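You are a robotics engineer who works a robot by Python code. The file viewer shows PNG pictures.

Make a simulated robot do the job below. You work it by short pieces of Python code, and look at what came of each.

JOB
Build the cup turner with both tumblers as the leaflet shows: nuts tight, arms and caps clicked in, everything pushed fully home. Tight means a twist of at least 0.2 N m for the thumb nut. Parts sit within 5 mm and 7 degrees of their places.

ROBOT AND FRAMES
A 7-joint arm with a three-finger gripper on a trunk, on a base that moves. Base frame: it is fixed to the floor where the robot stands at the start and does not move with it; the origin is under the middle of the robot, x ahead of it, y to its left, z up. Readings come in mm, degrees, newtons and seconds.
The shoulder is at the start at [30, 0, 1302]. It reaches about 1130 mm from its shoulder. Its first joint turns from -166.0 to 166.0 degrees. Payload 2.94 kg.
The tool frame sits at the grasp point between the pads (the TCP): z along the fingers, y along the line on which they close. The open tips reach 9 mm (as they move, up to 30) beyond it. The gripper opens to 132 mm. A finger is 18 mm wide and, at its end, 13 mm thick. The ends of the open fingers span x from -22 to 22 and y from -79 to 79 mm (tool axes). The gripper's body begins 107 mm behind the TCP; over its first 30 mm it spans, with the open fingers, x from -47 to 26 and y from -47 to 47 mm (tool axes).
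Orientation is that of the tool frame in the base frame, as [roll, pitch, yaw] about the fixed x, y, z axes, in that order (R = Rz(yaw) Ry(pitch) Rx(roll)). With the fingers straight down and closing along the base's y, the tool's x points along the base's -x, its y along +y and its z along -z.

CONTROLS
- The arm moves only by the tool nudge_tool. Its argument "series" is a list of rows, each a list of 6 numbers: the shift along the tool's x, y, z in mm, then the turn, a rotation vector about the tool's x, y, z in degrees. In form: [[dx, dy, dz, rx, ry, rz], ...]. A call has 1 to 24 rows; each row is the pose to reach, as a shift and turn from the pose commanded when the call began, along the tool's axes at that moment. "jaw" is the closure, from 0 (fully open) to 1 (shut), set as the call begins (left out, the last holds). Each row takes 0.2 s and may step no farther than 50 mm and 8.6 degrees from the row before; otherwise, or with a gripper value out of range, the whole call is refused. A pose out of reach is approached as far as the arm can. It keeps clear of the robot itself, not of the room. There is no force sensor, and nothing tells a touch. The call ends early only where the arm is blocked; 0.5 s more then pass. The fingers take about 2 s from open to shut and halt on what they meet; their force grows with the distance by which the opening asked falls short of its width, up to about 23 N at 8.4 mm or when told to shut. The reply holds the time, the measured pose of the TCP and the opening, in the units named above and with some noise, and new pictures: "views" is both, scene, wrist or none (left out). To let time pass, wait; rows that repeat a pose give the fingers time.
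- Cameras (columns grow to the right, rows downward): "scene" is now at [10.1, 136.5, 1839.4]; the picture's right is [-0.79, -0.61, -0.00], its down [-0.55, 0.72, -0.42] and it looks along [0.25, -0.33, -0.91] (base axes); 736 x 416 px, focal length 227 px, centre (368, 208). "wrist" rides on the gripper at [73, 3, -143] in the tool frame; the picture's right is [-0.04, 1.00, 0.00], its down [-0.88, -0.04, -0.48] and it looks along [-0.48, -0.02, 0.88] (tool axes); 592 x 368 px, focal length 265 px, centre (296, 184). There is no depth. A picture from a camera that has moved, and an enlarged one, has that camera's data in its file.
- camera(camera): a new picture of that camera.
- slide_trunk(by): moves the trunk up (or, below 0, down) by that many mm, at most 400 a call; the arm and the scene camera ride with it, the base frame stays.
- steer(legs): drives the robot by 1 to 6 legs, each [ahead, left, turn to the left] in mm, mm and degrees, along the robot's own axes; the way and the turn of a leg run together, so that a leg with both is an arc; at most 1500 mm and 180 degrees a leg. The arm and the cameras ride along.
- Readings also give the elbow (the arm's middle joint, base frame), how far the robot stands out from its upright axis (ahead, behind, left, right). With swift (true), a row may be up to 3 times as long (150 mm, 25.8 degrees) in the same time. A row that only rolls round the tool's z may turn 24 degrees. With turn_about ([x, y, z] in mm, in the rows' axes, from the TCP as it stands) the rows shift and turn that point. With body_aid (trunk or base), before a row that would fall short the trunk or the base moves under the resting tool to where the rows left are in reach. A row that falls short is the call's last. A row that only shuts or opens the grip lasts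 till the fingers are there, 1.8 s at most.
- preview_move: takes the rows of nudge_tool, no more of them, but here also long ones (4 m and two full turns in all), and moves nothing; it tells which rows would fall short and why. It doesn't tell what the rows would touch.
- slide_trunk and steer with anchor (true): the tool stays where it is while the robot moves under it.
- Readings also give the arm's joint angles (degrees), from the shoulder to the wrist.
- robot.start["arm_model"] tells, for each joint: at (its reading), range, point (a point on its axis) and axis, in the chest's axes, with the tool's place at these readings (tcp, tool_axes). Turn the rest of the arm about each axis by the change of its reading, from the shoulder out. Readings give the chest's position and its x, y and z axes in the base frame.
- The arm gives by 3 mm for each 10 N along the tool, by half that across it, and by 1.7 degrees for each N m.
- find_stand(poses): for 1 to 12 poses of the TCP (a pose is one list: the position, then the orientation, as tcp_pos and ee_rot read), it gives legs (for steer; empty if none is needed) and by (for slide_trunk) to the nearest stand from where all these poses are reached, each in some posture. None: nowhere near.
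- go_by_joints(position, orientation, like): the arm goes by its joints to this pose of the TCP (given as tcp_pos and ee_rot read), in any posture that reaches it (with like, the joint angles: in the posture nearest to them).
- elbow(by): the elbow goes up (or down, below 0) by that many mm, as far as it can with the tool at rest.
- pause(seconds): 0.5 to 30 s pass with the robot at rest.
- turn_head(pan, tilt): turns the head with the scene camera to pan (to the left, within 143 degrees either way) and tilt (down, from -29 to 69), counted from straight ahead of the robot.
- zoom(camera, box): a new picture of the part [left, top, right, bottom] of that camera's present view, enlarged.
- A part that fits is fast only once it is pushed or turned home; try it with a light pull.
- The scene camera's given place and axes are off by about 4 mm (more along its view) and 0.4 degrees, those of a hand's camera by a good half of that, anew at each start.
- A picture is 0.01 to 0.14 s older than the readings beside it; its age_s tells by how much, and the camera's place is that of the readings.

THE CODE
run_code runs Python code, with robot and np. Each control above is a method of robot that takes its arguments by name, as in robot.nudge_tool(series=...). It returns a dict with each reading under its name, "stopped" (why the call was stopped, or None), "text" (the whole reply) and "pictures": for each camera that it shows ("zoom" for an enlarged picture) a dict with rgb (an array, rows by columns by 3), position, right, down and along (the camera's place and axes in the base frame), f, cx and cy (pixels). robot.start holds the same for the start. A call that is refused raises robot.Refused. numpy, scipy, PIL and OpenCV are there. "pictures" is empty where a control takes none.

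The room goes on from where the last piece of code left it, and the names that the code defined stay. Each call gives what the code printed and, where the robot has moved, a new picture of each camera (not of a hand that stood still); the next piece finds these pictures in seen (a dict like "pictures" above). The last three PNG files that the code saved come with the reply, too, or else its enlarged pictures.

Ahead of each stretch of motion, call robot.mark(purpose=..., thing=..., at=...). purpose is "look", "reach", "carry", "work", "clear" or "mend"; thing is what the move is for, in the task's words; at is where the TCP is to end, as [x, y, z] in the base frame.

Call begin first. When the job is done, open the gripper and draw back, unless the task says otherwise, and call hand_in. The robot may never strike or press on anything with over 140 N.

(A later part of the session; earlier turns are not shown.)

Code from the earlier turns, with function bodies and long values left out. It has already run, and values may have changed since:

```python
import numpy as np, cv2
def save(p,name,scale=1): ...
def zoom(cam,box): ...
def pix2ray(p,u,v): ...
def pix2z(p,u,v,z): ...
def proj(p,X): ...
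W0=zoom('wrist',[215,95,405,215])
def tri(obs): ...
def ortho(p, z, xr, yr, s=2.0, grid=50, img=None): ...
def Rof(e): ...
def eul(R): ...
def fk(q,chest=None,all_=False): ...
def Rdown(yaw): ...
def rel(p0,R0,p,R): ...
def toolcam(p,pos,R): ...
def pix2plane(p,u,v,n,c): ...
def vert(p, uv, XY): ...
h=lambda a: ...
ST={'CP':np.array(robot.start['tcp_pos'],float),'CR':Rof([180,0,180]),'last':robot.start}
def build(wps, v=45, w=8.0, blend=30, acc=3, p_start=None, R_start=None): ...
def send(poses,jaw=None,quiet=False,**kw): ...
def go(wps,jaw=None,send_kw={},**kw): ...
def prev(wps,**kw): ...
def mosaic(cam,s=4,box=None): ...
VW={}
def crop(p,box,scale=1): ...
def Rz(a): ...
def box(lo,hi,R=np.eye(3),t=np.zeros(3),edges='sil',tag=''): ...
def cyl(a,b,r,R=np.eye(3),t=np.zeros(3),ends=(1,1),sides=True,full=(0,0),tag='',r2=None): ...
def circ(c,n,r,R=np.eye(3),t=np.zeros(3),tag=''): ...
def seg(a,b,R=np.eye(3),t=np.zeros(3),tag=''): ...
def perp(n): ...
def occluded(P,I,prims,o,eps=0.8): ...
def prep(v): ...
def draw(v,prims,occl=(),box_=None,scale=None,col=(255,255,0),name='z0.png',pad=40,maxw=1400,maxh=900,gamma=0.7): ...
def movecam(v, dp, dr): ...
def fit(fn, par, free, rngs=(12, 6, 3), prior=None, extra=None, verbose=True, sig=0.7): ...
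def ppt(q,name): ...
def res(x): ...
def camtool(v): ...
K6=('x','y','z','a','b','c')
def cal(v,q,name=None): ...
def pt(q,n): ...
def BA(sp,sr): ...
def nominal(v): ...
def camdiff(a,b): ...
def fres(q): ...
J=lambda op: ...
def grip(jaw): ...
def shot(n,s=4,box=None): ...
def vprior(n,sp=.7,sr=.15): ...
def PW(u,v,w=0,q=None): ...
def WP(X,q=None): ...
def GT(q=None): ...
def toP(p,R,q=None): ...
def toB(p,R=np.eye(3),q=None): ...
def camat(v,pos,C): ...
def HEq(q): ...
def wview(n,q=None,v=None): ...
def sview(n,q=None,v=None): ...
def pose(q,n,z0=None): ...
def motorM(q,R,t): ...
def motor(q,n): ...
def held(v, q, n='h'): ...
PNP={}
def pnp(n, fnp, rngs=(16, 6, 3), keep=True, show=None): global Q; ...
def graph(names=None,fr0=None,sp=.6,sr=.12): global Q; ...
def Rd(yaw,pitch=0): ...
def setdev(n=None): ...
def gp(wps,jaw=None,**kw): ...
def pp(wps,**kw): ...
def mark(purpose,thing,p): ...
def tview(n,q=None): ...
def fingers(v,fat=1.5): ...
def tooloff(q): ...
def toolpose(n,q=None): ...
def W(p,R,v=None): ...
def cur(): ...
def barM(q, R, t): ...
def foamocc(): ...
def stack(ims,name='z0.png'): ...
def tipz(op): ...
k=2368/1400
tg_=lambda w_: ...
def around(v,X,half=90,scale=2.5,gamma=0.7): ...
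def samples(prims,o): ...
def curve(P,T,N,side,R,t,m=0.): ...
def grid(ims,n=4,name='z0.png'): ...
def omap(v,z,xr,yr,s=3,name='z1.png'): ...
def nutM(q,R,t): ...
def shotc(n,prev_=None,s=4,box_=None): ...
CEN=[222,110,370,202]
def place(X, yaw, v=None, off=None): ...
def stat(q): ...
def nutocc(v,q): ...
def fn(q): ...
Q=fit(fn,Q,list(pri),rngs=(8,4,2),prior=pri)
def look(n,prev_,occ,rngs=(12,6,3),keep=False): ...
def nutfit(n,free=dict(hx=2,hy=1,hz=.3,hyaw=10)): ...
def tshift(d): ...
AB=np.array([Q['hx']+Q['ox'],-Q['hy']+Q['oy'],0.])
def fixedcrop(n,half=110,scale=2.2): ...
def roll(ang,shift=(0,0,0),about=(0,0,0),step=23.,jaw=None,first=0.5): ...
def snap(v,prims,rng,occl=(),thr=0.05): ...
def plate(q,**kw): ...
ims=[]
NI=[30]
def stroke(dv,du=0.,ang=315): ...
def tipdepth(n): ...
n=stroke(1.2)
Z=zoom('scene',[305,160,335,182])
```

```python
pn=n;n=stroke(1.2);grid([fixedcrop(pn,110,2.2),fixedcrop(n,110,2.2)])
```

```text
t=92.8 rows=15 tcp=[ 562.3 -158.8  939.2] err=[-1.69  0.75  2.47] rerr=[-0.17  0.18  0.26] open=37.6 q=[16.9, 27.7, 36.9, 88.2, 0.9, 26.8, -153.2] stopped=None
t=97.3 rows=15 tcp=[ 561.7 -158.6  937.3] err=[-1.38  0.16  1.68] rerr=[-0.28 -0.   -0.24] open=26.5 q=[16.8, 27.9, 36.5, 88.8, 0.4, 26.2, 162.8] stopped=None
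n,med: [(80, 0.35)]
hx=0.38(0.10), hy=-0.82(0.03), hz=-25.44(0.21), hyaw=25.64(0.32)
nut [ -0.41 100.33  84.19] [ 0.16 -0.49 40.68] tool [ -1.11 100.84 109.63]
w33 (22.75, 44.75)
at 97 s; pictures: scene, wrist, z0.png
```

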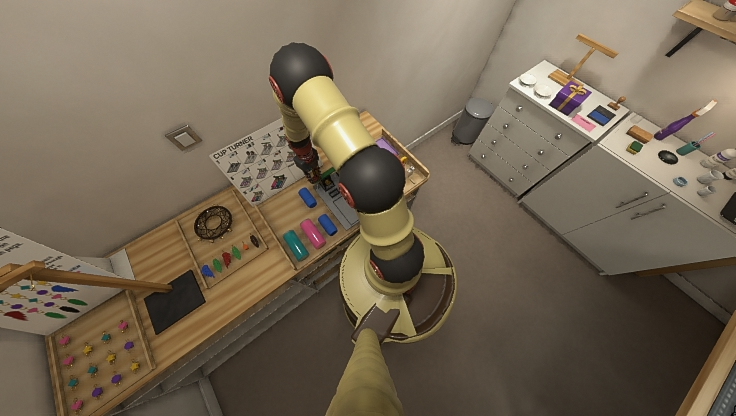

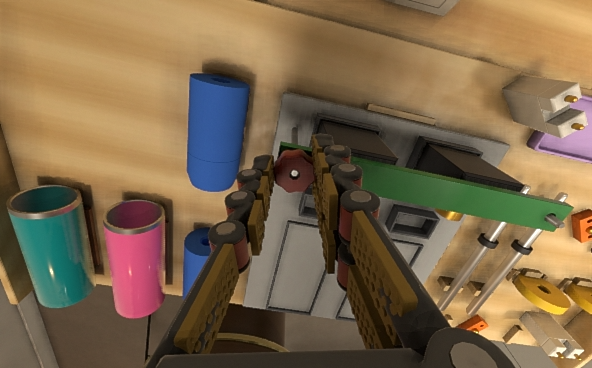

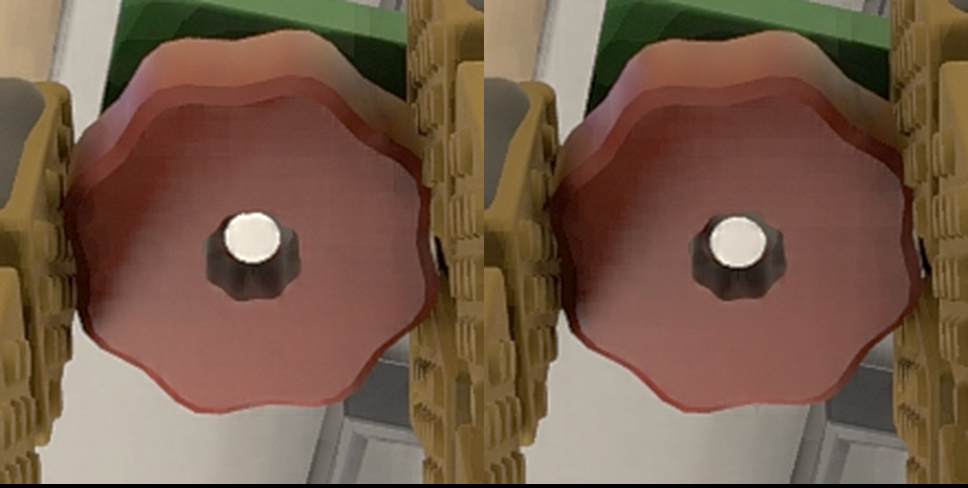

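```python
shot('w34');Q.update({'w34'+k_:x for k_,x in zip(K6,[0.9,0,0,-.3,.15,0])})
def pnp(n,fnp,rngs=(16,6,3),keep=True,show=None,sp=1.5,sr=.2,sig=2.0):
    global Q
    def fn(q):
        v=wview(n,q);pr,oc=fnp(v,q);return [(v,pr,oc)]
    pri=vprior(n,sp,sr);pri[n+'z']=(0,4);pri[n+'c']=(0,.5)
    q=fit(fn,Q,[n+k for k in K6],rngs=rngs,prior=pri,sig=sig)
    v,pr,oc=fn(q)[0];idx,tg,nn,wt=snap(v,pr,2,oc);P=samples(pr,v['position'])[0][idx];e=((proj(v,P)-tg)*nn).sum(1);ok=np.abs(e)<1
    if keep: PNP[n]=(P[ok],tg[ok],nn[ok])
    Q=q
    if show: draw(v,pr,oc,name=show)
Q.update(barpi=0.,barro=0.)
for n in ('w23','w25','w34'):
    pnp(n,lambda v,q:(plate(q),fingers(v)+stat(q)+nutocc(v,q)),rngs=(16,8,4,3),keep=False)
    def fn(q):
        v=wview(n,q);return [(v,barM(q,*pose(q,'bar')),fingers(v)+nutocc(v,q))]
    pri=dict(barx=1,bary=.7,barz=1,baryaw=1,barpi=2);q=fit(fn,Q,list(pri),rngs=(20,10,4,2),prior=pri);R,t=pose(q,'bar');print(n,t+R@[100,0,0],t+R@[-100,0,0])
stack([crop(VW[n],[1500,560,2368,960],1.2)['rgb'] for n in ('w25','w34')])
```

```text
n,med: [(208, 0.26)]
w23x=0.90(0.23), w23y=-0.35(0.25), w23z=2.31(0.47), w23a=-0.21(0.13), w23b=0.08(0.09), w23c=0.10(0.04)
n,med: [(63, 0.29)]
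barx=-0.28(0.16), bary=0.33(0.07), barz=74.61(0.42), baryaw=90.44(0.09), barpi=0.82(0.24)
w23 [ -1.05 100.32  73.17] [  0.49 -99.65  76.04]
n,med: [(208, 0.26)]
w25x=0.68(0.22), w25y=-0.38(0.23), w25z=0.21(0.43), w25a=-0.17(0.12), w25b=0.00(0.09), w25c=-0.16(0.04)
n,med: [(62, 0.39)]
barx=-0.31(0.16), bary=0.46(0.07), barz=74.34(0.42), baryaw=90.49(0.09), barpi=1.01(0.25)
w25 [ -1.17 100.44  72.58] [  0.54 -99.52  76.1 ]
n,med: [(213, 0.33)]
w34x=1.28(0.23), w34y=-0.27(0.24), w34z=1.26(0.45), w34a=-0.24(0.12), w34b=-0.00(0.10), w34c=-0.14(0.04)
n,med: [(75, 0.2)]
barx=0.01(0.16), bary=0.36(0.05), barz=76.61(0.42), baryaw=90.44(0.09), barpi=1.76(0.23)
w34 [ -0.76 100.31  73.54] [  0.78 -99.59  79.67]
at 97 s; pictures: z0.png
```

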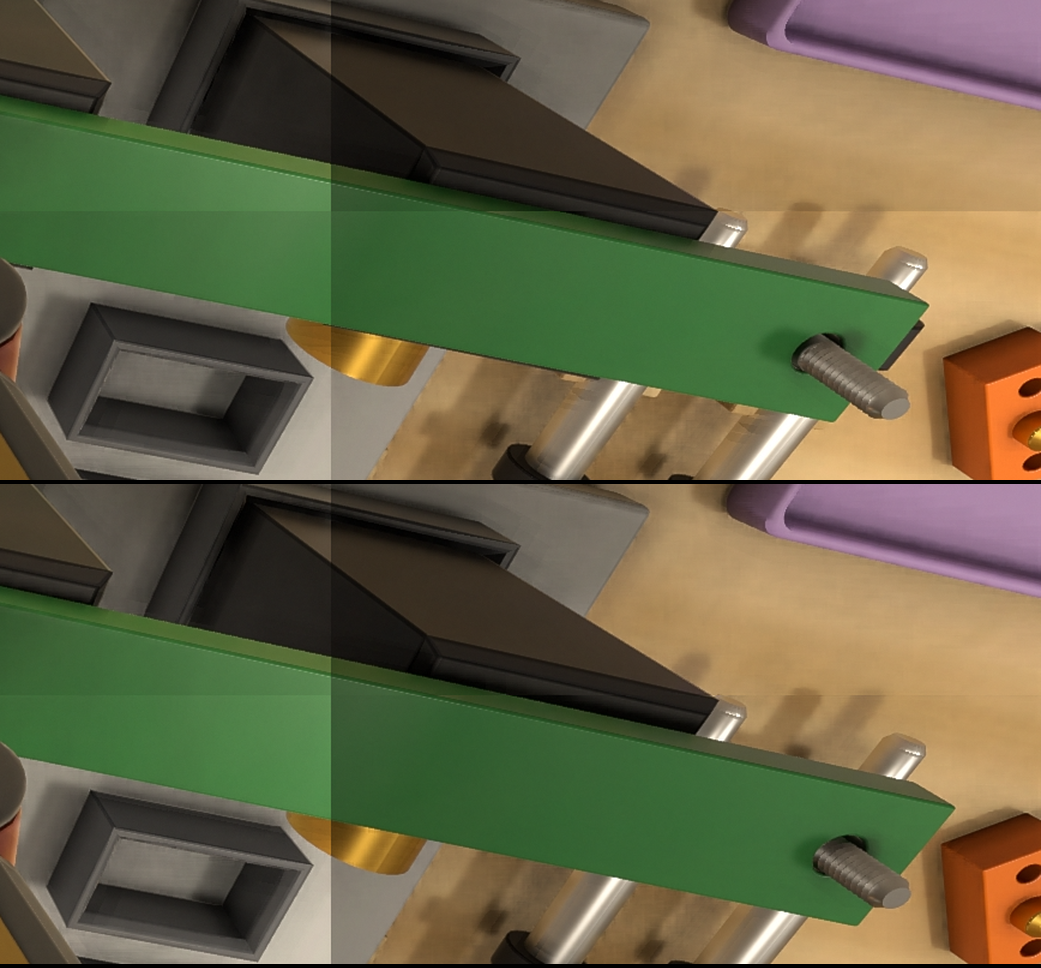

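```python
mark('work','thumb nut',[0,100,110])
r=roll(-170,tshift([0,-0.6,0.9]),AB)
shot('w35');Q.update({'w35'+k_:x for k_,x in zip(K6,[0.9,0.3,0,-.1,.1,0])})
pnp('w35',lambda v,q:(plate(q),fingers(v)+stat(q)+nutocc(v,q)),rngs=(16,8,4,3),keep=False)
def fn(q):
    v=wview('w35',q);return [(v,barM(q,*pose(q,'bar')),fingers(v)+nutocc(v,q))]
pri=dict(barx=1,bary=.7,barz=1,baryaw=1,barpi=2);q=fit(fn,Q,list(pri),rngs=(20,10,4,2),prior=pri);R,t=pose(q,'bar');print(t+R@[100,0,0],t+R@[-100,0,0])
qq=nutfit('w35',dict(hx=2,hy=2,hz=1,hyaw=20))
v=wview('w35');draw(v,plate(Q)+stat(q),fingers(v)+nutocc(v,Q),box_=[0,0,1600,1100]);
```

```text
t=99.8 rows=9 tcp=[ 563.  -161.1  938. ] err=[-1.78  0.97  1.48] rerr=[0.01 0.33 0.36] open=26.5 q=[17.1, 30.1, 32.7, 90.8, 1.1, 26.2, -8.6] stopped=None
n,med: [(232, 0.17)]
w35x=-0.44(0.28), w35y=0.34(0.22), w35z=0.03(0.40), w35a=-0.09(0.12), w35b=0.07(0.15), w35c=0.30(0.04)
n,med: [(30, 0.29)]
barx=0.52(0.17), bary=0.04(0.56), barz=74.62(0.43), baryaw=89.89(0.15), barpi=0.55(0.38)
[  0.72 100.03  73.66] [  0.33 -99.96  75.58]
n,med: [(80, 0.28)]
hx=0.04(0.10), hy=-0.82(0.02), hz=-25.82(0.20), hyaw=25.65(0.33)
nut [ -0.63 100.2   84.73] [  -0.2     0.34 -149.01] tool [ -0.6   99.23 110.55]
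at 100 s; pictures: scene, wrist, z0.png
```

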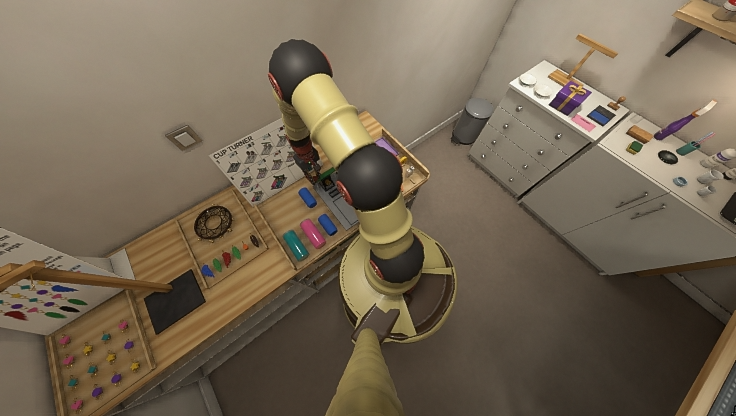

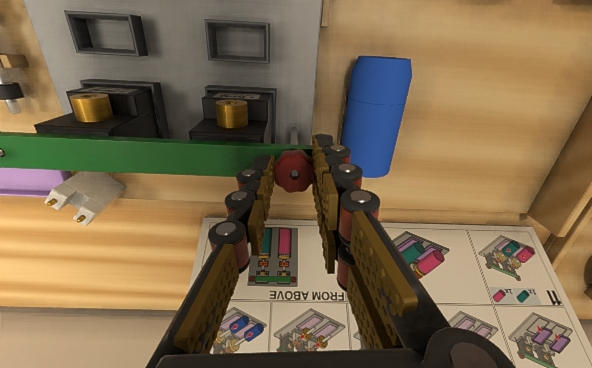

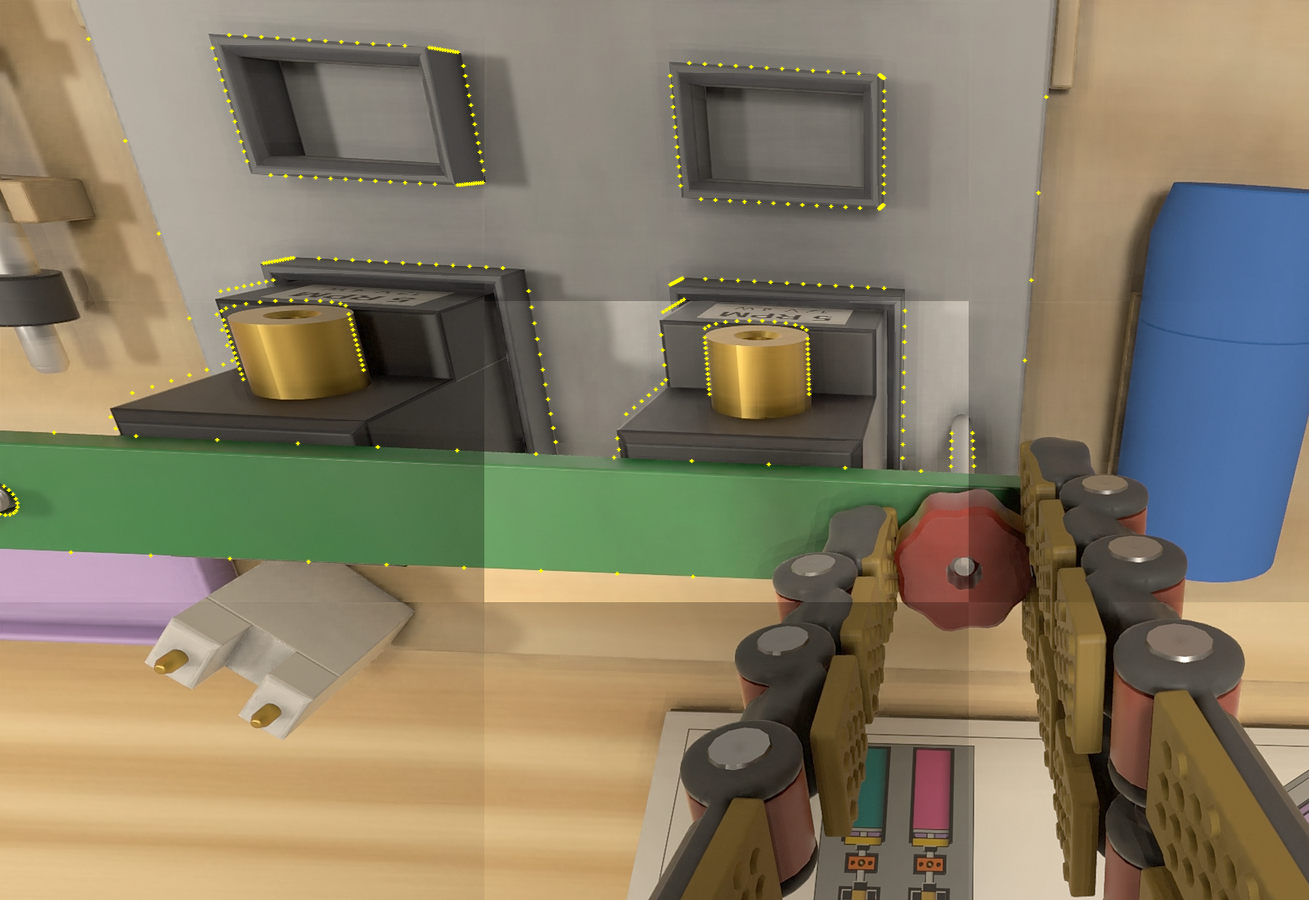

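```python
mark('clear','thumb nut',[0,100,150])
r=grip(J(38))
omap(wview('w0'),-14,(-300,110),(-460,-100),2.6,'z0.png')
print(tri([(wview('w0',v=W0),1062/2.4,412/2.4),(wview('w15'),316*k,627*k)]))
v=wview('w0',v=W0);print([pix2z(v,a/2.4,b/2.4,-14) for a,b in ((1108,247),(1143,250))],[pix2z(v,a/2.4,b/2.4,0) for a,b in ((1062,412),(1100,418),(1150,265),(1115,258))])
```

```text
t=100.5 rows=1 tcp=[ 563.7 -160.6  937. ] rot=[179.6, -0.1, 170.1] err=[-1.08  1.47  0.48] rerr=[ 0.03  0.43 -0.14] open=38.0 q=[17.1, 30.3, 32.6, 90.7, 1.0, 26.3, -8.2] stopped=None
(array([-235.82, -197.02,  -10.16]), [0.5, 0.5])
[array([-272.25, -198.58,  -14.  ]), array([-273.23, -190.99,  -14.  ])] [array([-238.67, -200.72,    0.  ]), array([-239.11, -192.21,    0.  ]), array([-273.67, -193.24,    0.  ]), array([-273.53, -200.88,    0.  ])]
at 101 s; pictures: scene, wrist, z0.png
```

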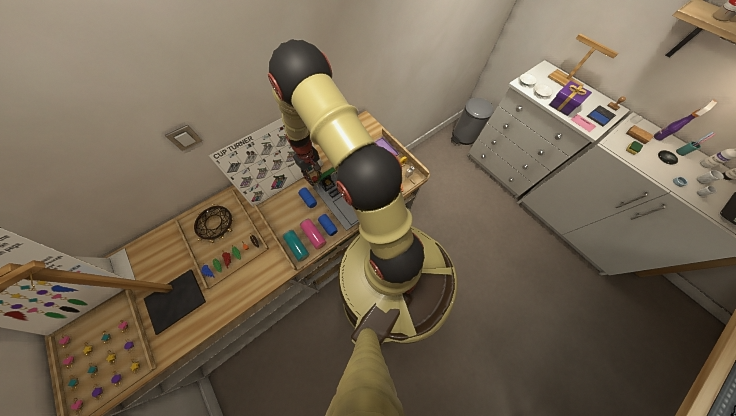

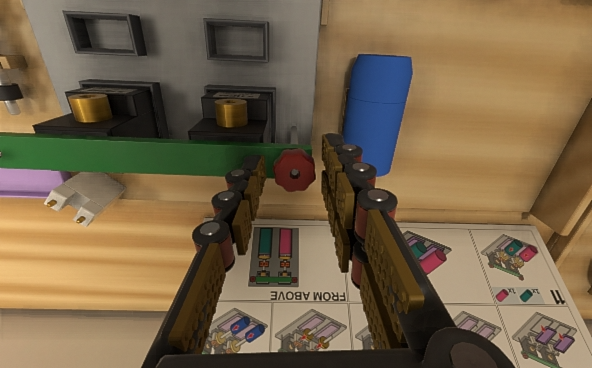

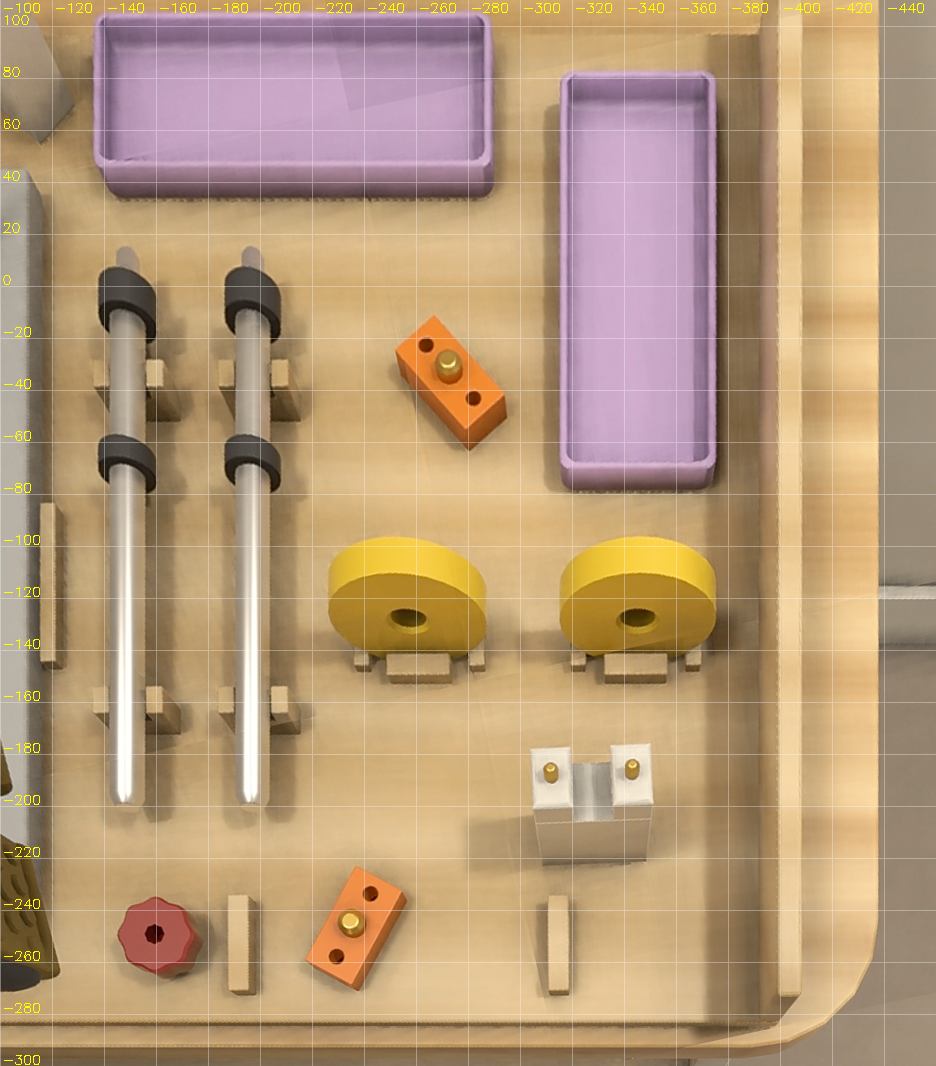

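```python
setdev('w35');p,R=cur();setdev()
mark('reach','second thumb nut',[Q['nRx'],Q['nRy'],12.7])
ny=247.7
wps=[([p[0],p[1],145],R,25),([-80,20,150],Rd(205)),([Q['nRx']+10,Q['nRy']+10,105],Rd(ny-4)),([Q['nRx'],Q['nRy'],50],Rd(ny),30)]
pp(wps,blend=25,w=8.4);r=gp(wps,blend=25,w=8.4)
shot('w36')
def fn(q):
    v=wview('w36',q);return [(v,nutM(q,*pose(q,'nR')),fingers(v))]
pri=dict(nRx=2,nRy=2,nRyaw=5);Q=fit(fn,Q,list(pri),rngs=(12,5,2),prior=pri)
draw(*fn(Q)[0],pad=200,maxh=600);
```

```text
13 every row is in reach
t=103.6 rows=13 tcp=[ 249.4 -351.4  878.2] rot=[-179.9, 0.0, -127.4] err=[-2.39  1.72  2.44] rerr=[-0.09 -0.05 -0.3 ] open=38.0 q=[58.2, 23.8, 44.4, 104.0, 0.3, 7.7, -111.2] stopped=None
n,med: [(88, 0.33)]
nRx=-253.38(0.02), nRy=-167.65(0.02), nRyaw=-0.18(0.36)
at 104 s; pictures: scene, wrist, z0.png
```

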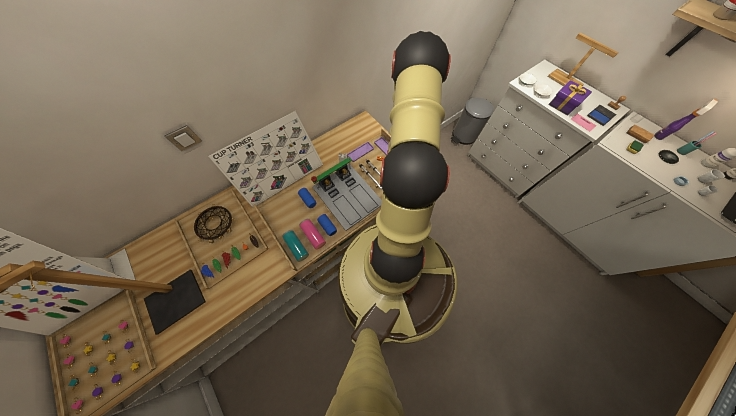

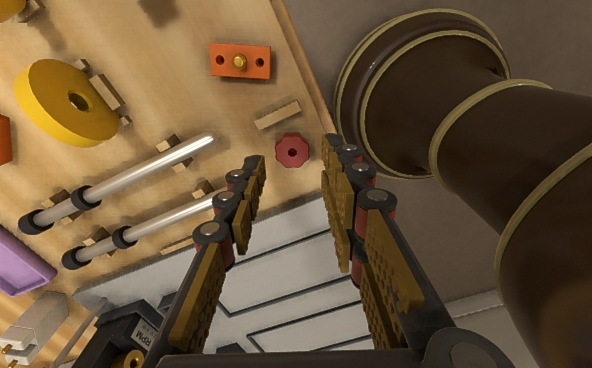

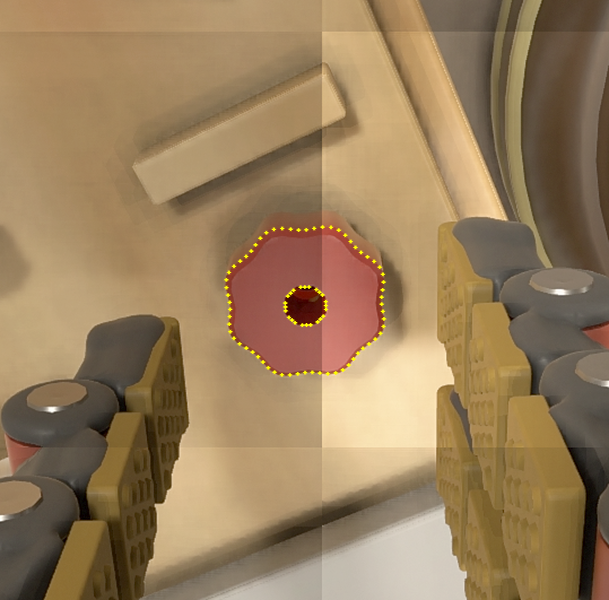

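```python
setdev('w36');ny=247.4
r=gp([([Q['nRx'],Q['nRy'],12.7],Rd(ny),14)])
r=grip(1.0)
shotc('w37','w36',4,CEN)
Q.update(hx=0,hy=-.8,hz=-26.6,hyaw=22.5,hro=0,hpi=0)
Q=nutfit('w37',dict(hx=2,hy=1,hz=.3,hyaw=5))
assert 25<r['opening']<29 and abs(Q['hx'])<2
mark('carry','second thumb nut',[0,-100,115])
p,R=cur();setdev()
wps=[([p[0],p[1],70],Rd(ny+5),35),([-120,-130,145],Rd(285)),place([0,-100,122],319),place([0,-100,102.5],323,14)]
pp(wps,w=8.4,blend=25)
r=gp(wps,w=8.4,blend=25)
Q.update(barx=0,bary=0,barz=75.3,baryaw=90,barpi=0,nLx=0,nLy=100,nLz=83.5,nLyaw=31)
Q.update({'tmp'+k_:0. for k_ in K6})
v=look('w38','tmp',lambda v,q:stat(q)+nutocc(v,q),keep=True)
Q=nutfit('w38',dict(hx=2,hy=1,hz=.2,hyaw=5))
draw(v,plate(Q)+stat(Q)+nutM(Q,*held(v,Q)),fingers(v),box_=[0,0,2368,1472]);
```

```text
t=104.7 rows=4 tcp=[ 249.7 -353.1  839.9] rot=[-179.9, -0.1, -127.4] err=[-2.48  1.05  1.44] rerr=[-0.17  0.01  0.  ] open=38.0 q=[58.2, 28.7, 45.8, 100.3, -0.1, 4.9, -110.7] stopped=None
t=105.6 rows=1 tcp=[ 250.  -353.1  840.2] rot=[180.0, -0.1, -127.4] err=[-2.18  1.05  1.74] rerr=[-0.11  0.09  0.  ] open=26.8 q=[58.2, 28.7, 45.8, 100.3, -0.3, 5.1, -110.4] stopped=None
n,med: [(84, 0.35)]
hx=0.47(0.09), hy=-0.83(0.02), hz=-25.88(0.18), hyaw=23.07(0.34)
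nut [-254.32 -167.76  -13.18] [  0.     0.   -89.53] tool [-253.38 -167.65   12.7 ]
12 every row is in reach
t=108.6 rows=12 tcp=[ 511.6 -352.   954.1] rot=[179.9, 0.1, -51.7] err=[-2.28  0.   -0.15] rerr=[-0.01  0.17  0.1 ] open=26.8 q=[36.2, 32.2, 30.9, 84.8, 0.2, 32.0, -164.7] stopped=None
n,med: [(134, 0.31)]
w38x=0.61(0.45), w38y=0.09(0.37), w38z=1.14(0.62), w38a=-0.01(0.15), w38b=0.06(0.15), w38c=0.03(0.10)
n,med: [(81, 0.36)]
hx=0.50(0.07), hy=-0.86(0.02), hz=-25.80(0.15), hyaw=23.13(0.36)
nut [  0.59 -99.97 103.72] [ -0.02   0.06 -13.85] tool [  0.74 -98.97 129.52]
at 109 s; pictures: scene, wrist, z0.png
```

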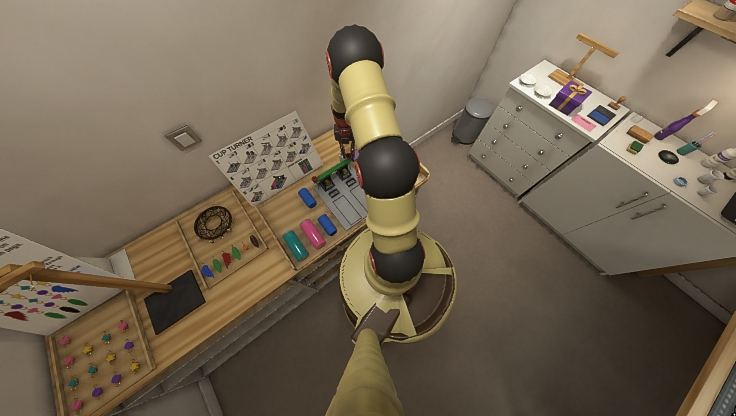

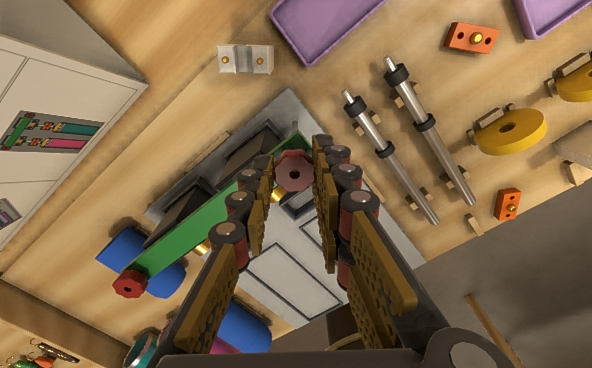

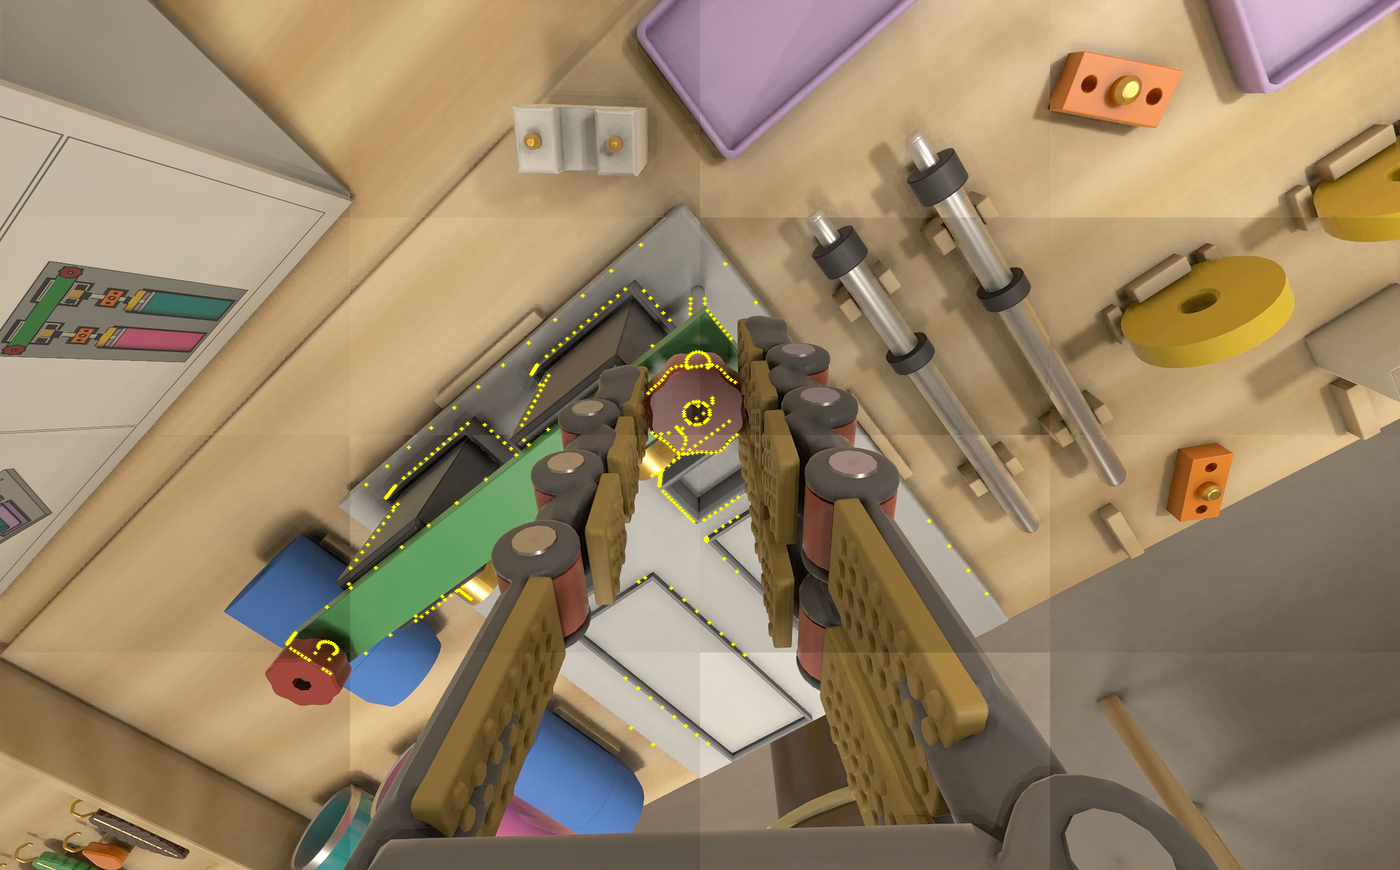

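```python
setdev('w38')
r=gp([place([0,-100,99],323,4),place([0,-100,86.3],323,4)],blend=0)
v=look('w39','w38',lambda v,q:stat(q)+nutocc(v,q))
q=nutfit('w39');print(tipdepth('w39'))
grid([fixedcrop('w22'),fixedcrop('w39')])
```

```text
t=109.9 rows=6 tcp=[ 511.7 -351.4  942.3] rot=[179.8, 0.0, -51.7] err=[-1.59  0.47  5.47] rerr=[-0.14  0.25  0.13] open=26.8 q=[36.2, 33.6, 31.3, 84.0, 0.0, 31.0, -164.5] stopped=None
n,med: [(124, 0.34)]
w39x=1.07(0.39), w39y=-0.77(0.34), w39z=4.95(0.62), w39a=-0.04(0.15), w39b=0.02(0.16), w39c=0.07(0.08)
n,med: [(83, 0.31)]
hx=0.53(0.08), hy=-0.85(0.02), hz=-25.63(0.17), hyaw=22.76(0.32)
nut [   0.51 -100.88   90.28] [ -0.02  -0.05 -14.19] tool [  0.58 -99.86 115.91]
(19.75, 31.25)
at 110 s; pictures: scene, wrist, z0.png
```

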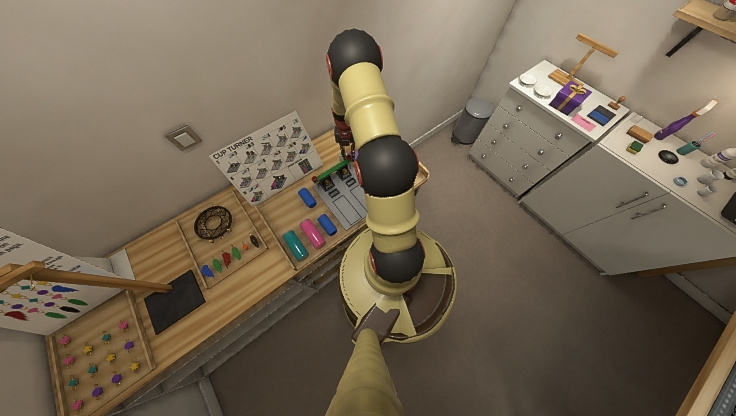

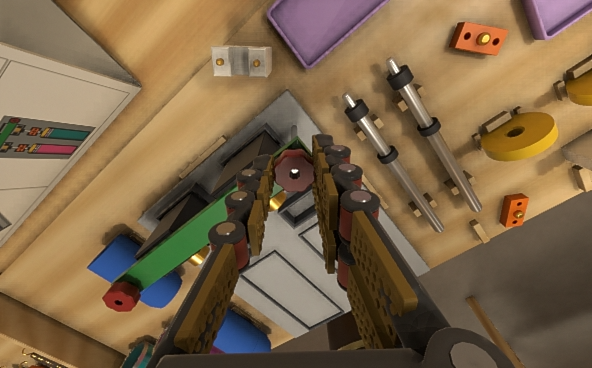

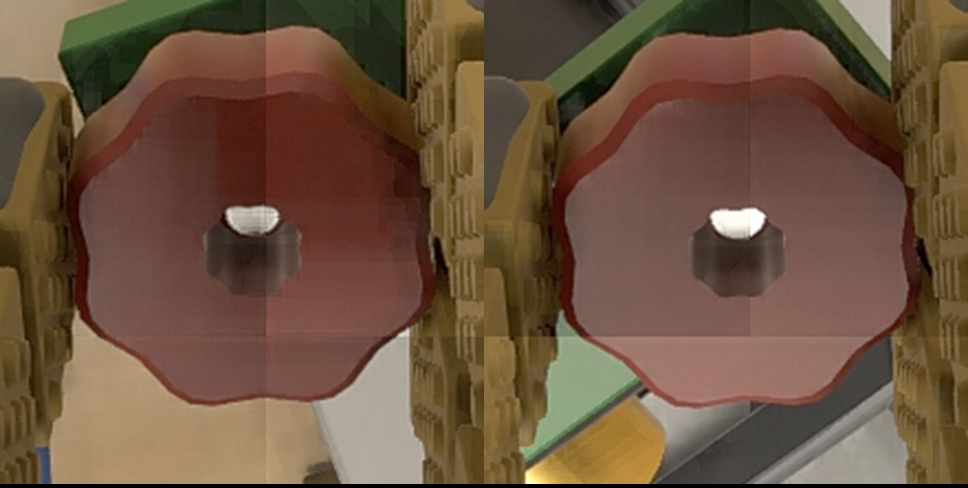

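```python
mark('work','second thumb nut',[0,-100,111])
AB=np.array([Q['hx']+Q['ox'],-Q['hy']+Q['oy'],0.])
r=roll(328,tshift([0.3,0.8,0.3]),AB)
shot('w40',4,CEN);q=nutfit('w40',dict(hx=2,hy=2,hz=1,hyaw=20));print(tipdepth('w40'))
NI[0]=40;names=['w39','w40']
assert tipdepth('w40')[1]-tipdepth('w39')[1]>1
for i in range(3):
    n=stroke(0.8,0.2);names.append(n)
    if ST['last']['stopped']: break
grid([fixedcrop(n,50,2.8) for n in names],5)
```

```text
t=113.8 rows=16 tcp=[ 510.6 -352.2  940.9] err=[-2.17 -0.94  3.77] rerr=[-0.21 -0.16  0.13] open=26.8 q=[36.2, 33.9, 30.4, 85.1, -0.1, 30.0, 163.6] stopped=None
n,med: [(83, 0.31)]
hx=0.61(0.10), hy=-0.84(0.02), hz=-25.53(0.20), hyaw=22.96(0.32)
nut [ -0.17 -99.27  85.73] [-0.01 -0.06 17.93] tool [ -0.74 -98.38 111.26]
(19.75, 34.5)
t=117.8 rows=15 tcp=[ 511.  -350.6  940.4] err=[-2.78  1.42  2.76] rerr=[0.03 0.22 0.23] open=37.4 q=[36.2, 33.4, 31.8, 84.0, 0.0, 30.6, -151.7] stopped=None
t=122.1 rows=15 tcp=[ 510.6 -352.8  938.3] err=[-2.17 -1.54  1.77] rerr=[-0.11  0.12 -0.47] open=27.1 q=[36.3, 32.8, 33.0, 83.4, 0.0, 30.4, 164.1] stopped=None
n,med: [(84, 0.33)]
hx=1.65(0.10), hy=-0.67(0.02), hz=-23.66(0.20), hyaw=22.86(0.32)
nut [  0.87 -99.19  87.  ] [-0.01 -0.06 17.83] tool [ -0.74 -98.38 110.66]
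w41 (18.75, 36.0)
t=126.1 rows=15 tcp=[ 512.2 -350.1  937.9] err=[-1.58  1.92  0.86] rerr=[0.08 0.36 0.33] open=37.7 q=[36.1, 32.6, 33.9, 82.4, -0.1, 31.0, -151.4] stopped=None
t=130.4 rows=15 tcp=[ 510.4 -352.2  937.7] err=[-2.37 -0.94  1.77] rerr=[-0.05 -0.   -0.17] open=26.8 q=[36.3, 34.2, 30.6, 84.7, 0.0, 30.2, 163.8] stopped=None
n,med: [(85, 0.29)]
hx=1.01(0.10), hy=-0.73(0.02), hz=-24.18(0.19), hyaw=22.98(0.33)
nut [  0.23 -99.19  85.88] [-0.01 -0.06 17.95] tool [ -0.74 -98.38 110.06]
w42 (20.75, 40.75)
t=134.5 rows=15 tcp=[ 511.8 -351.8  937.9] err=[-1.98  0.22  1.46] rerr=[0.03 0.22 0.23] open=37.6 q=[36.2, 33.6, 31.9, 83.7, 0.0, 30.6, -151.6] stopped=None
t=138.8 rows=15 tcp=[ 510.8 -352.1  936.3] err=[-1.97 -0.84  0.97] rerr=[-0.24  0.06 -0.17] open=26.9 q=[36.2, 34.1, 30.9, 84.6, -0.2, 30.1, 164.1] stopped=None
n,med: [(84, 0.33)]
hx=1.00(0.10), hy=-0.78(0.02), hz=-24.19(0.20), hyaw=22.71(0.33)
nut [  0.22 -99.24  85.27] [-0.01 -0.06 17.69] tool [ -0.74 -98.38 109.46]
w43 (20.75, 43.0)
at 139 s; pictures: scene, wrist, z0.png
```

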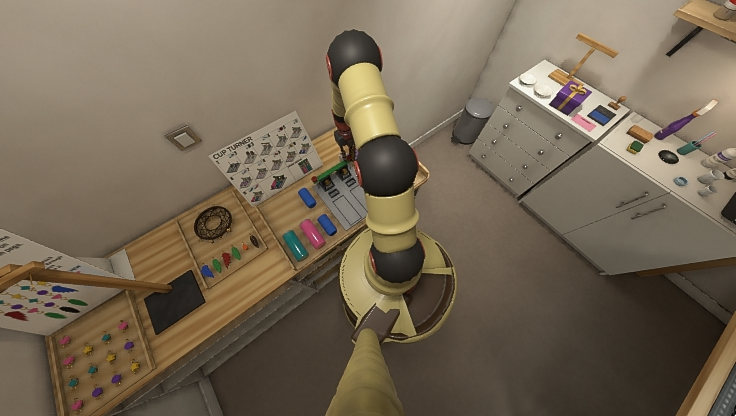

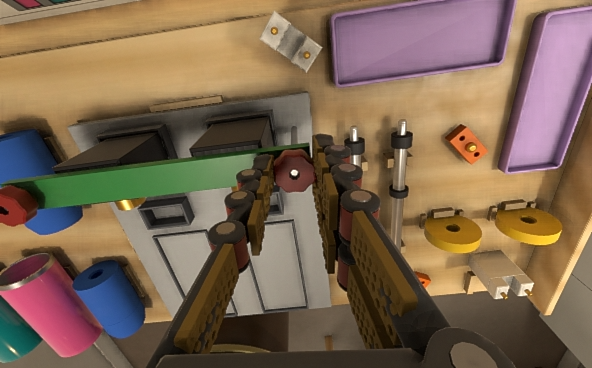

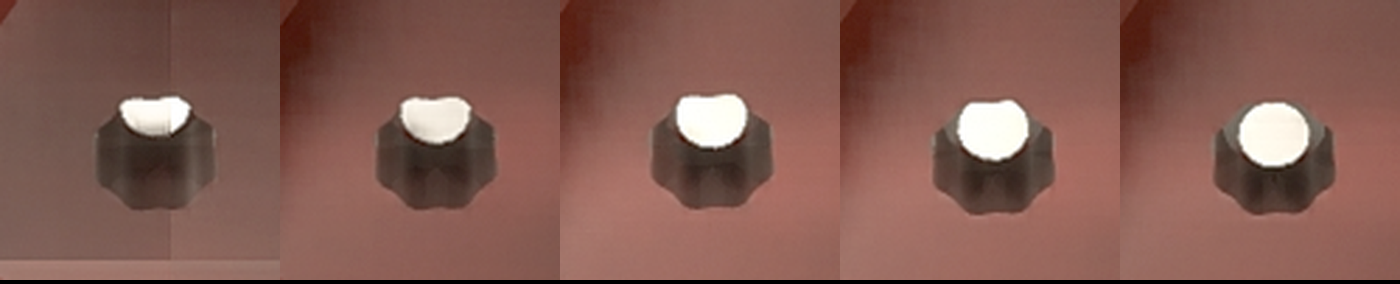

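```python
roll(-315,tshift([-0.2,-0.8,0.6]),AB,jaw=J(38))
r=roll(205,tshift([0.13,0.5,-0.6]),AB,jaw=1.0)
shot('w44',4,CEN);q=nutfit('w44',dict(hx=2,hy=2,hz=1,hyaw=20));print(tipdepth('w44'))
grid([fixedcrop(n,110,2.2) for n in ('w43','w44')],5)
```

```text
t=142.9 rows=15 tcp=[ 511.4 -352.3  937.2] err=[-2.38 -0.28  1.26] rerr=[-0.25 -0.13  0.33] open=37.6 q=[36.2, 33.2, 32.5, 83.7, 0.0, 30.1, -151.7] stopped=None
t=146.1 rows=10 tcp=[ 511.7 -351.1  936.6] err=[-0.18  3.35  1.27] rerr=[0.48 0.09 0.63] open=26.2 q=[36.6, 33.2, 33.1, 82.7, 0.9, 31.0, 51.9] stopped=None
n,med: [(42, 1.05)]
hx=0.85(0.22), hy=-1.01(0.05), hz=-24.75(0.49), hyaw=26.57(0.65)
nut [ -0.3 -99.2  84.7] [ -0.05   0.04 131.54] tool [  -1.08 -100.29  109.46]
(36.75, 58.75)
at 146 s; pictures: scene, wrist, z0.png
```

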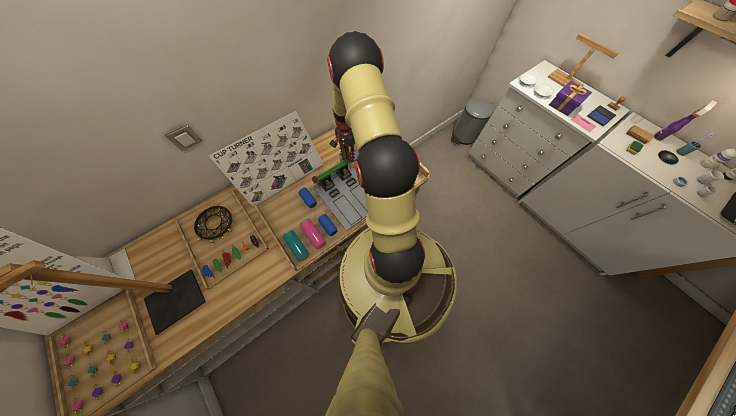

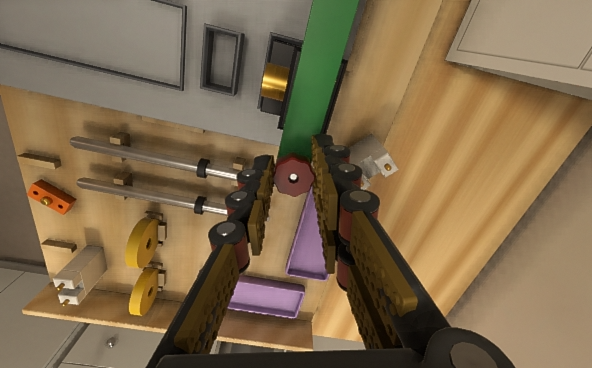

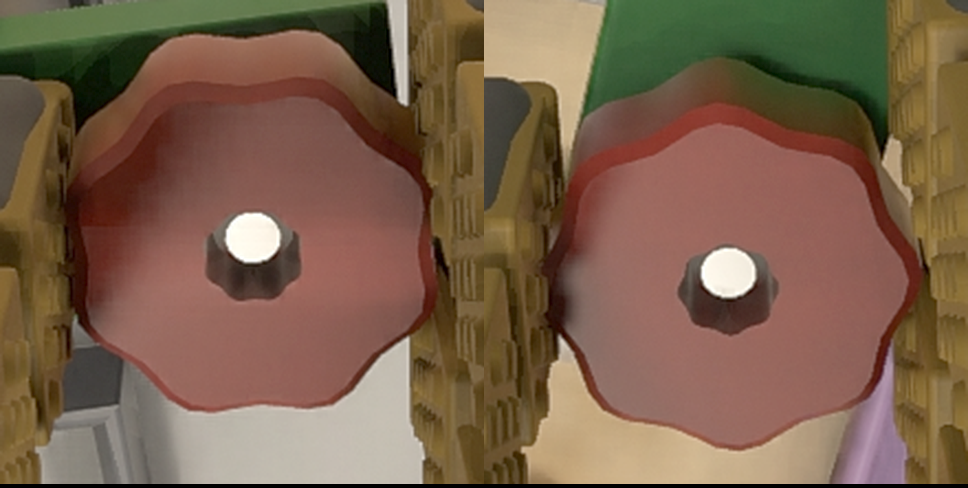

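```python
def nutfit2(n,init):
    def fn(q):
        v=wview(n,q);R,t=held(v,q);return [(v,nutM(q,R,t)+[circ([0,0,q['nH']-q['dz']],[0,0,1],2.0,R,t)],fingers(v,0))]
    q={**Q,**init};pri=dict(hx=3,hy=2,hz=1,hyaw=20,dz=2)
    q=fit(fn,q,list(pri),rngs=(6,3,2),prior=pri);return q,fn
ims=[]
for n,init in (('w32',dict(hx=.8,hy=-.73,hz=-24.56,hyaw=25.4,dz=3.3)),('w33',dict(hx=.38,hy=-.82,hz=-25.44,hyaw=25.6,dz=2.5)),('w42',dict(hx=1,hy=-.73,hz=-24.2,hyaw=23,dz=4.2)),('w43',dict(hx=1,hy=-.78,hz=-24.2,hyaw=22.7,dz=3.3)),('w44',dict(hx=-1.7,hy=-.4,hz=-24.2,hyaw=0,dz=3.3))):
    q,fn=nutfit2(n,init);ims.append(draw(*fn(q)[0],name=None,maxw=280,pad=10)['drawn'])
grid(ims,5)
Q.update({'tmp'+k_:0. for k_ in K6});Q['tmpy']=2
v=look('w45','tmp',lambda v,q:stat(q)+nutocc(v,q),rngs=(20,10,5,3));print(v['tp'])
draw(v,plate(Q)+stat(Q),fingers(v),box_=[0,0,2368,1472],name='z1.png');
```

```text
n,med: [(108, 0.25)]
hx=0.84(0.10), hy=-0.73(0.02), hz=-24.46(0.20), hyaw=25.46(0.32), dz=3.53(0.09)
n,med: [(104, 0.22)]
hx=0.40(0.10), hy=-0.82(0.02), hz=-25.40(0.21), hyaw=25.64(0.32), dz=2.70(0.09)
n,med: [(109, 0.26)]
hx=1.05(0.10), hy=-0.72(0.02), hz=-24.08(0.19), hyaw=22.95(0.33), dz=4.23(0.10)
n,med: [(108, 0.25)]
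hx=1.03(0.10), hy=-0.78(0.02), hz=-24.12(0.20), hyaw=22.69(0.33), dz=3.42(0.09)
n,med: [(103, 0.19)]
hx=-1.51(0.10), hy=-0.05(0.02), hz=-23.91(0.20), hyaw=0.69(0.31), dz=3.02(0.08)
n,med: [(153, 0.19)]
w45x=0.42(0.26), w45y=2.66(0.31), w45z=-0.13(0.42), w45a=0.13(0.17), w45b=0.07(0.15), w45c=0.75(0.07)
[ -0.66 -97.64 109.32]
at 146 s; pictures: z0.png, z1.png
```

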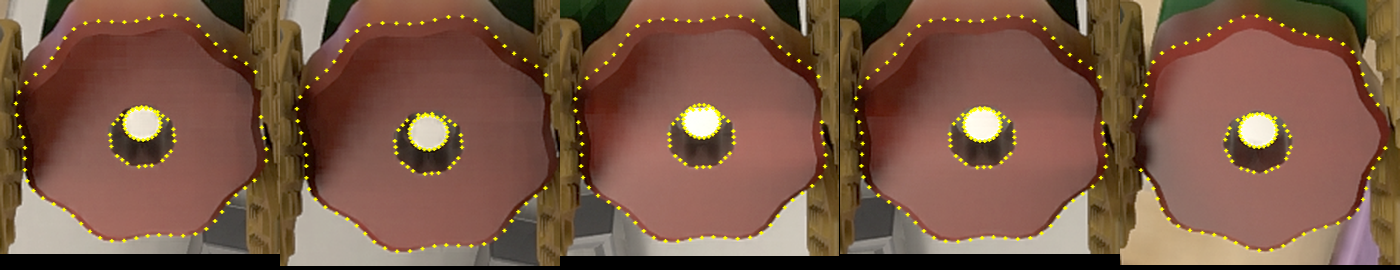

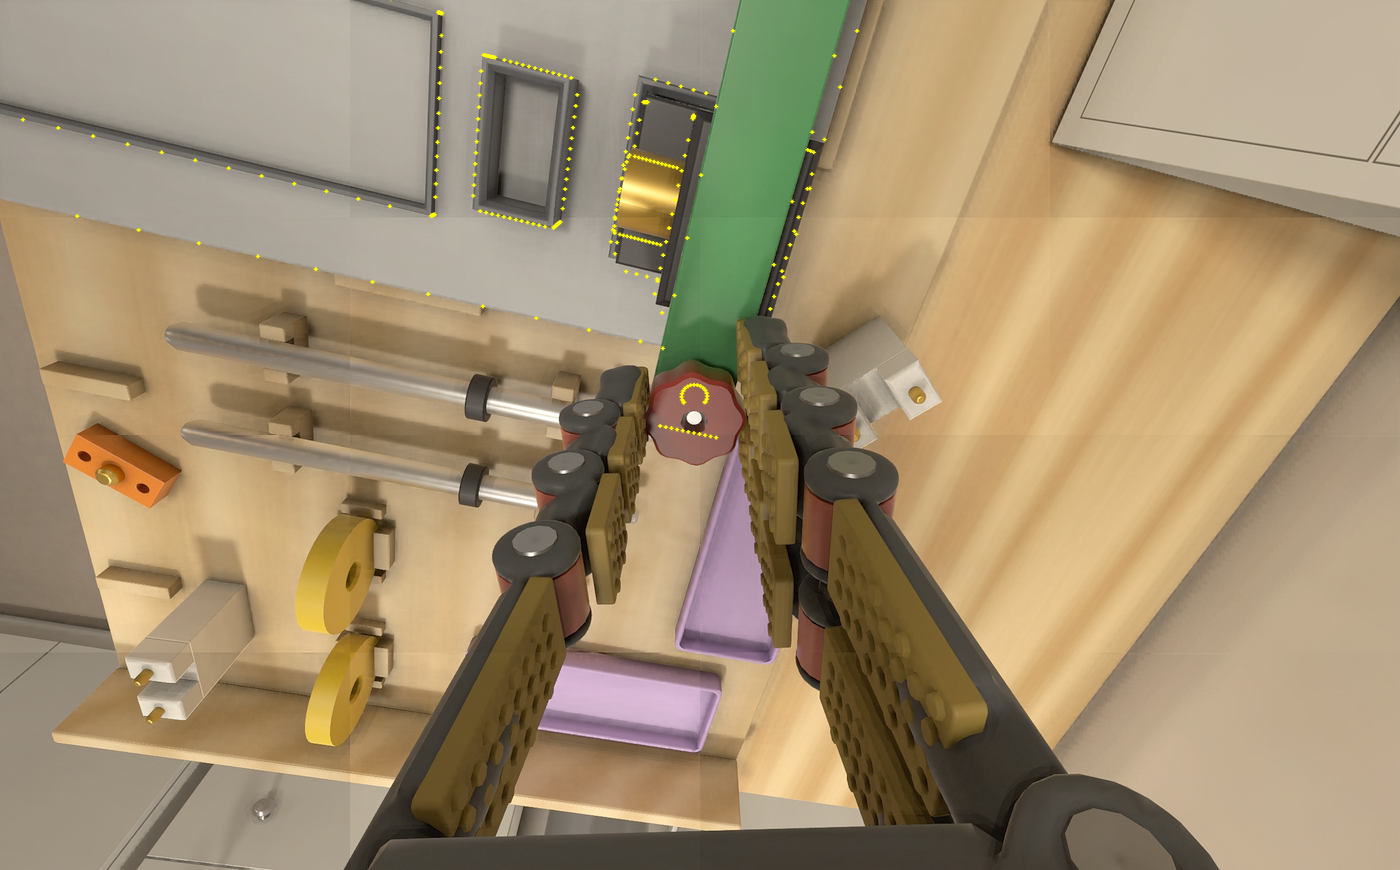

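```python
mark('clear','second thumb nut',[0,-100,140])
r=grip(J(40))
setdev();p,R=cur()
mark('reach','thumb nut',[0,100,110])
wps=[([p[0],p[1],142],R,22),([0,0,150],Rd(146)),([0,100,146],Rd(186)),([0,100,132],Rd(188),14)]
r=gp(wps,blend=15,w=8.4)
Q.update({'tmp'+k_:0. for k_ in K6})
v=look('w46','tmp',lambda v,q:stat(q)+[cyl([0,100,83],[0,100,101],15,ends=(0,0),sides=False)],rngs=(16,8,4,3),keep=True)
def fn(q):
    v=wview('w46',q);return [(v,nutM(q,*pose(q,'nL')),fingers(v))]
pri=dict(nLx=2,nLy=2,nLyaw=10,nLz=.3);Q=fit(fn,Q,list(pri),rngs=(10,5,2),prior=pri)
draw(v,plate(Q)+stat(Q)+nutM(Q,*pose(Q,'nL')),fingers(v),box_=[0,0,1600,1100]);print(v['tp'])
```

```text
t=147.0 rows=1 tcp=[ 510.  -353.6  936.8] rot=[179.8, -0.1, 90.2] err=[-1.88  0.85  1.47] rerr=[ 0.08 -0.11  0.03] open=40.0 q=[36.6, 34.2, 30.7, 84.8, 0.5, 29.9, 52.8] stopped=None
t=150.2 rows=14 tcp=[ 562.9 -160.5  958.7] rot=[179.9, -0.3, 173.1] err=[-2.35  0.52  0.71] rerr=[ 0.11  0.31 -0.1 ] open=40.0 q=[16.8, 27.7, 32.8, 91.0, 0.1, 28.5, -10.0] stopped=None
n,med: [(228, 0.17)]
w46x=0.19(0.35), w46y=0.07(0.28), w46z=-0.76(0.43), w46a=-0.04(0.13), w46b=0.08(0.15), w46c=-0.11(0.04)
n,med: [(88, 0.37)]
nLx=-0.70(0.08), nLy=100.15(0.02), nLyaw=30.76(0.34), nLz=84.64(0.19)
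[  0.19 100.07 131.24]
at 150 s; pictures: scene, wrist, z0.png
```

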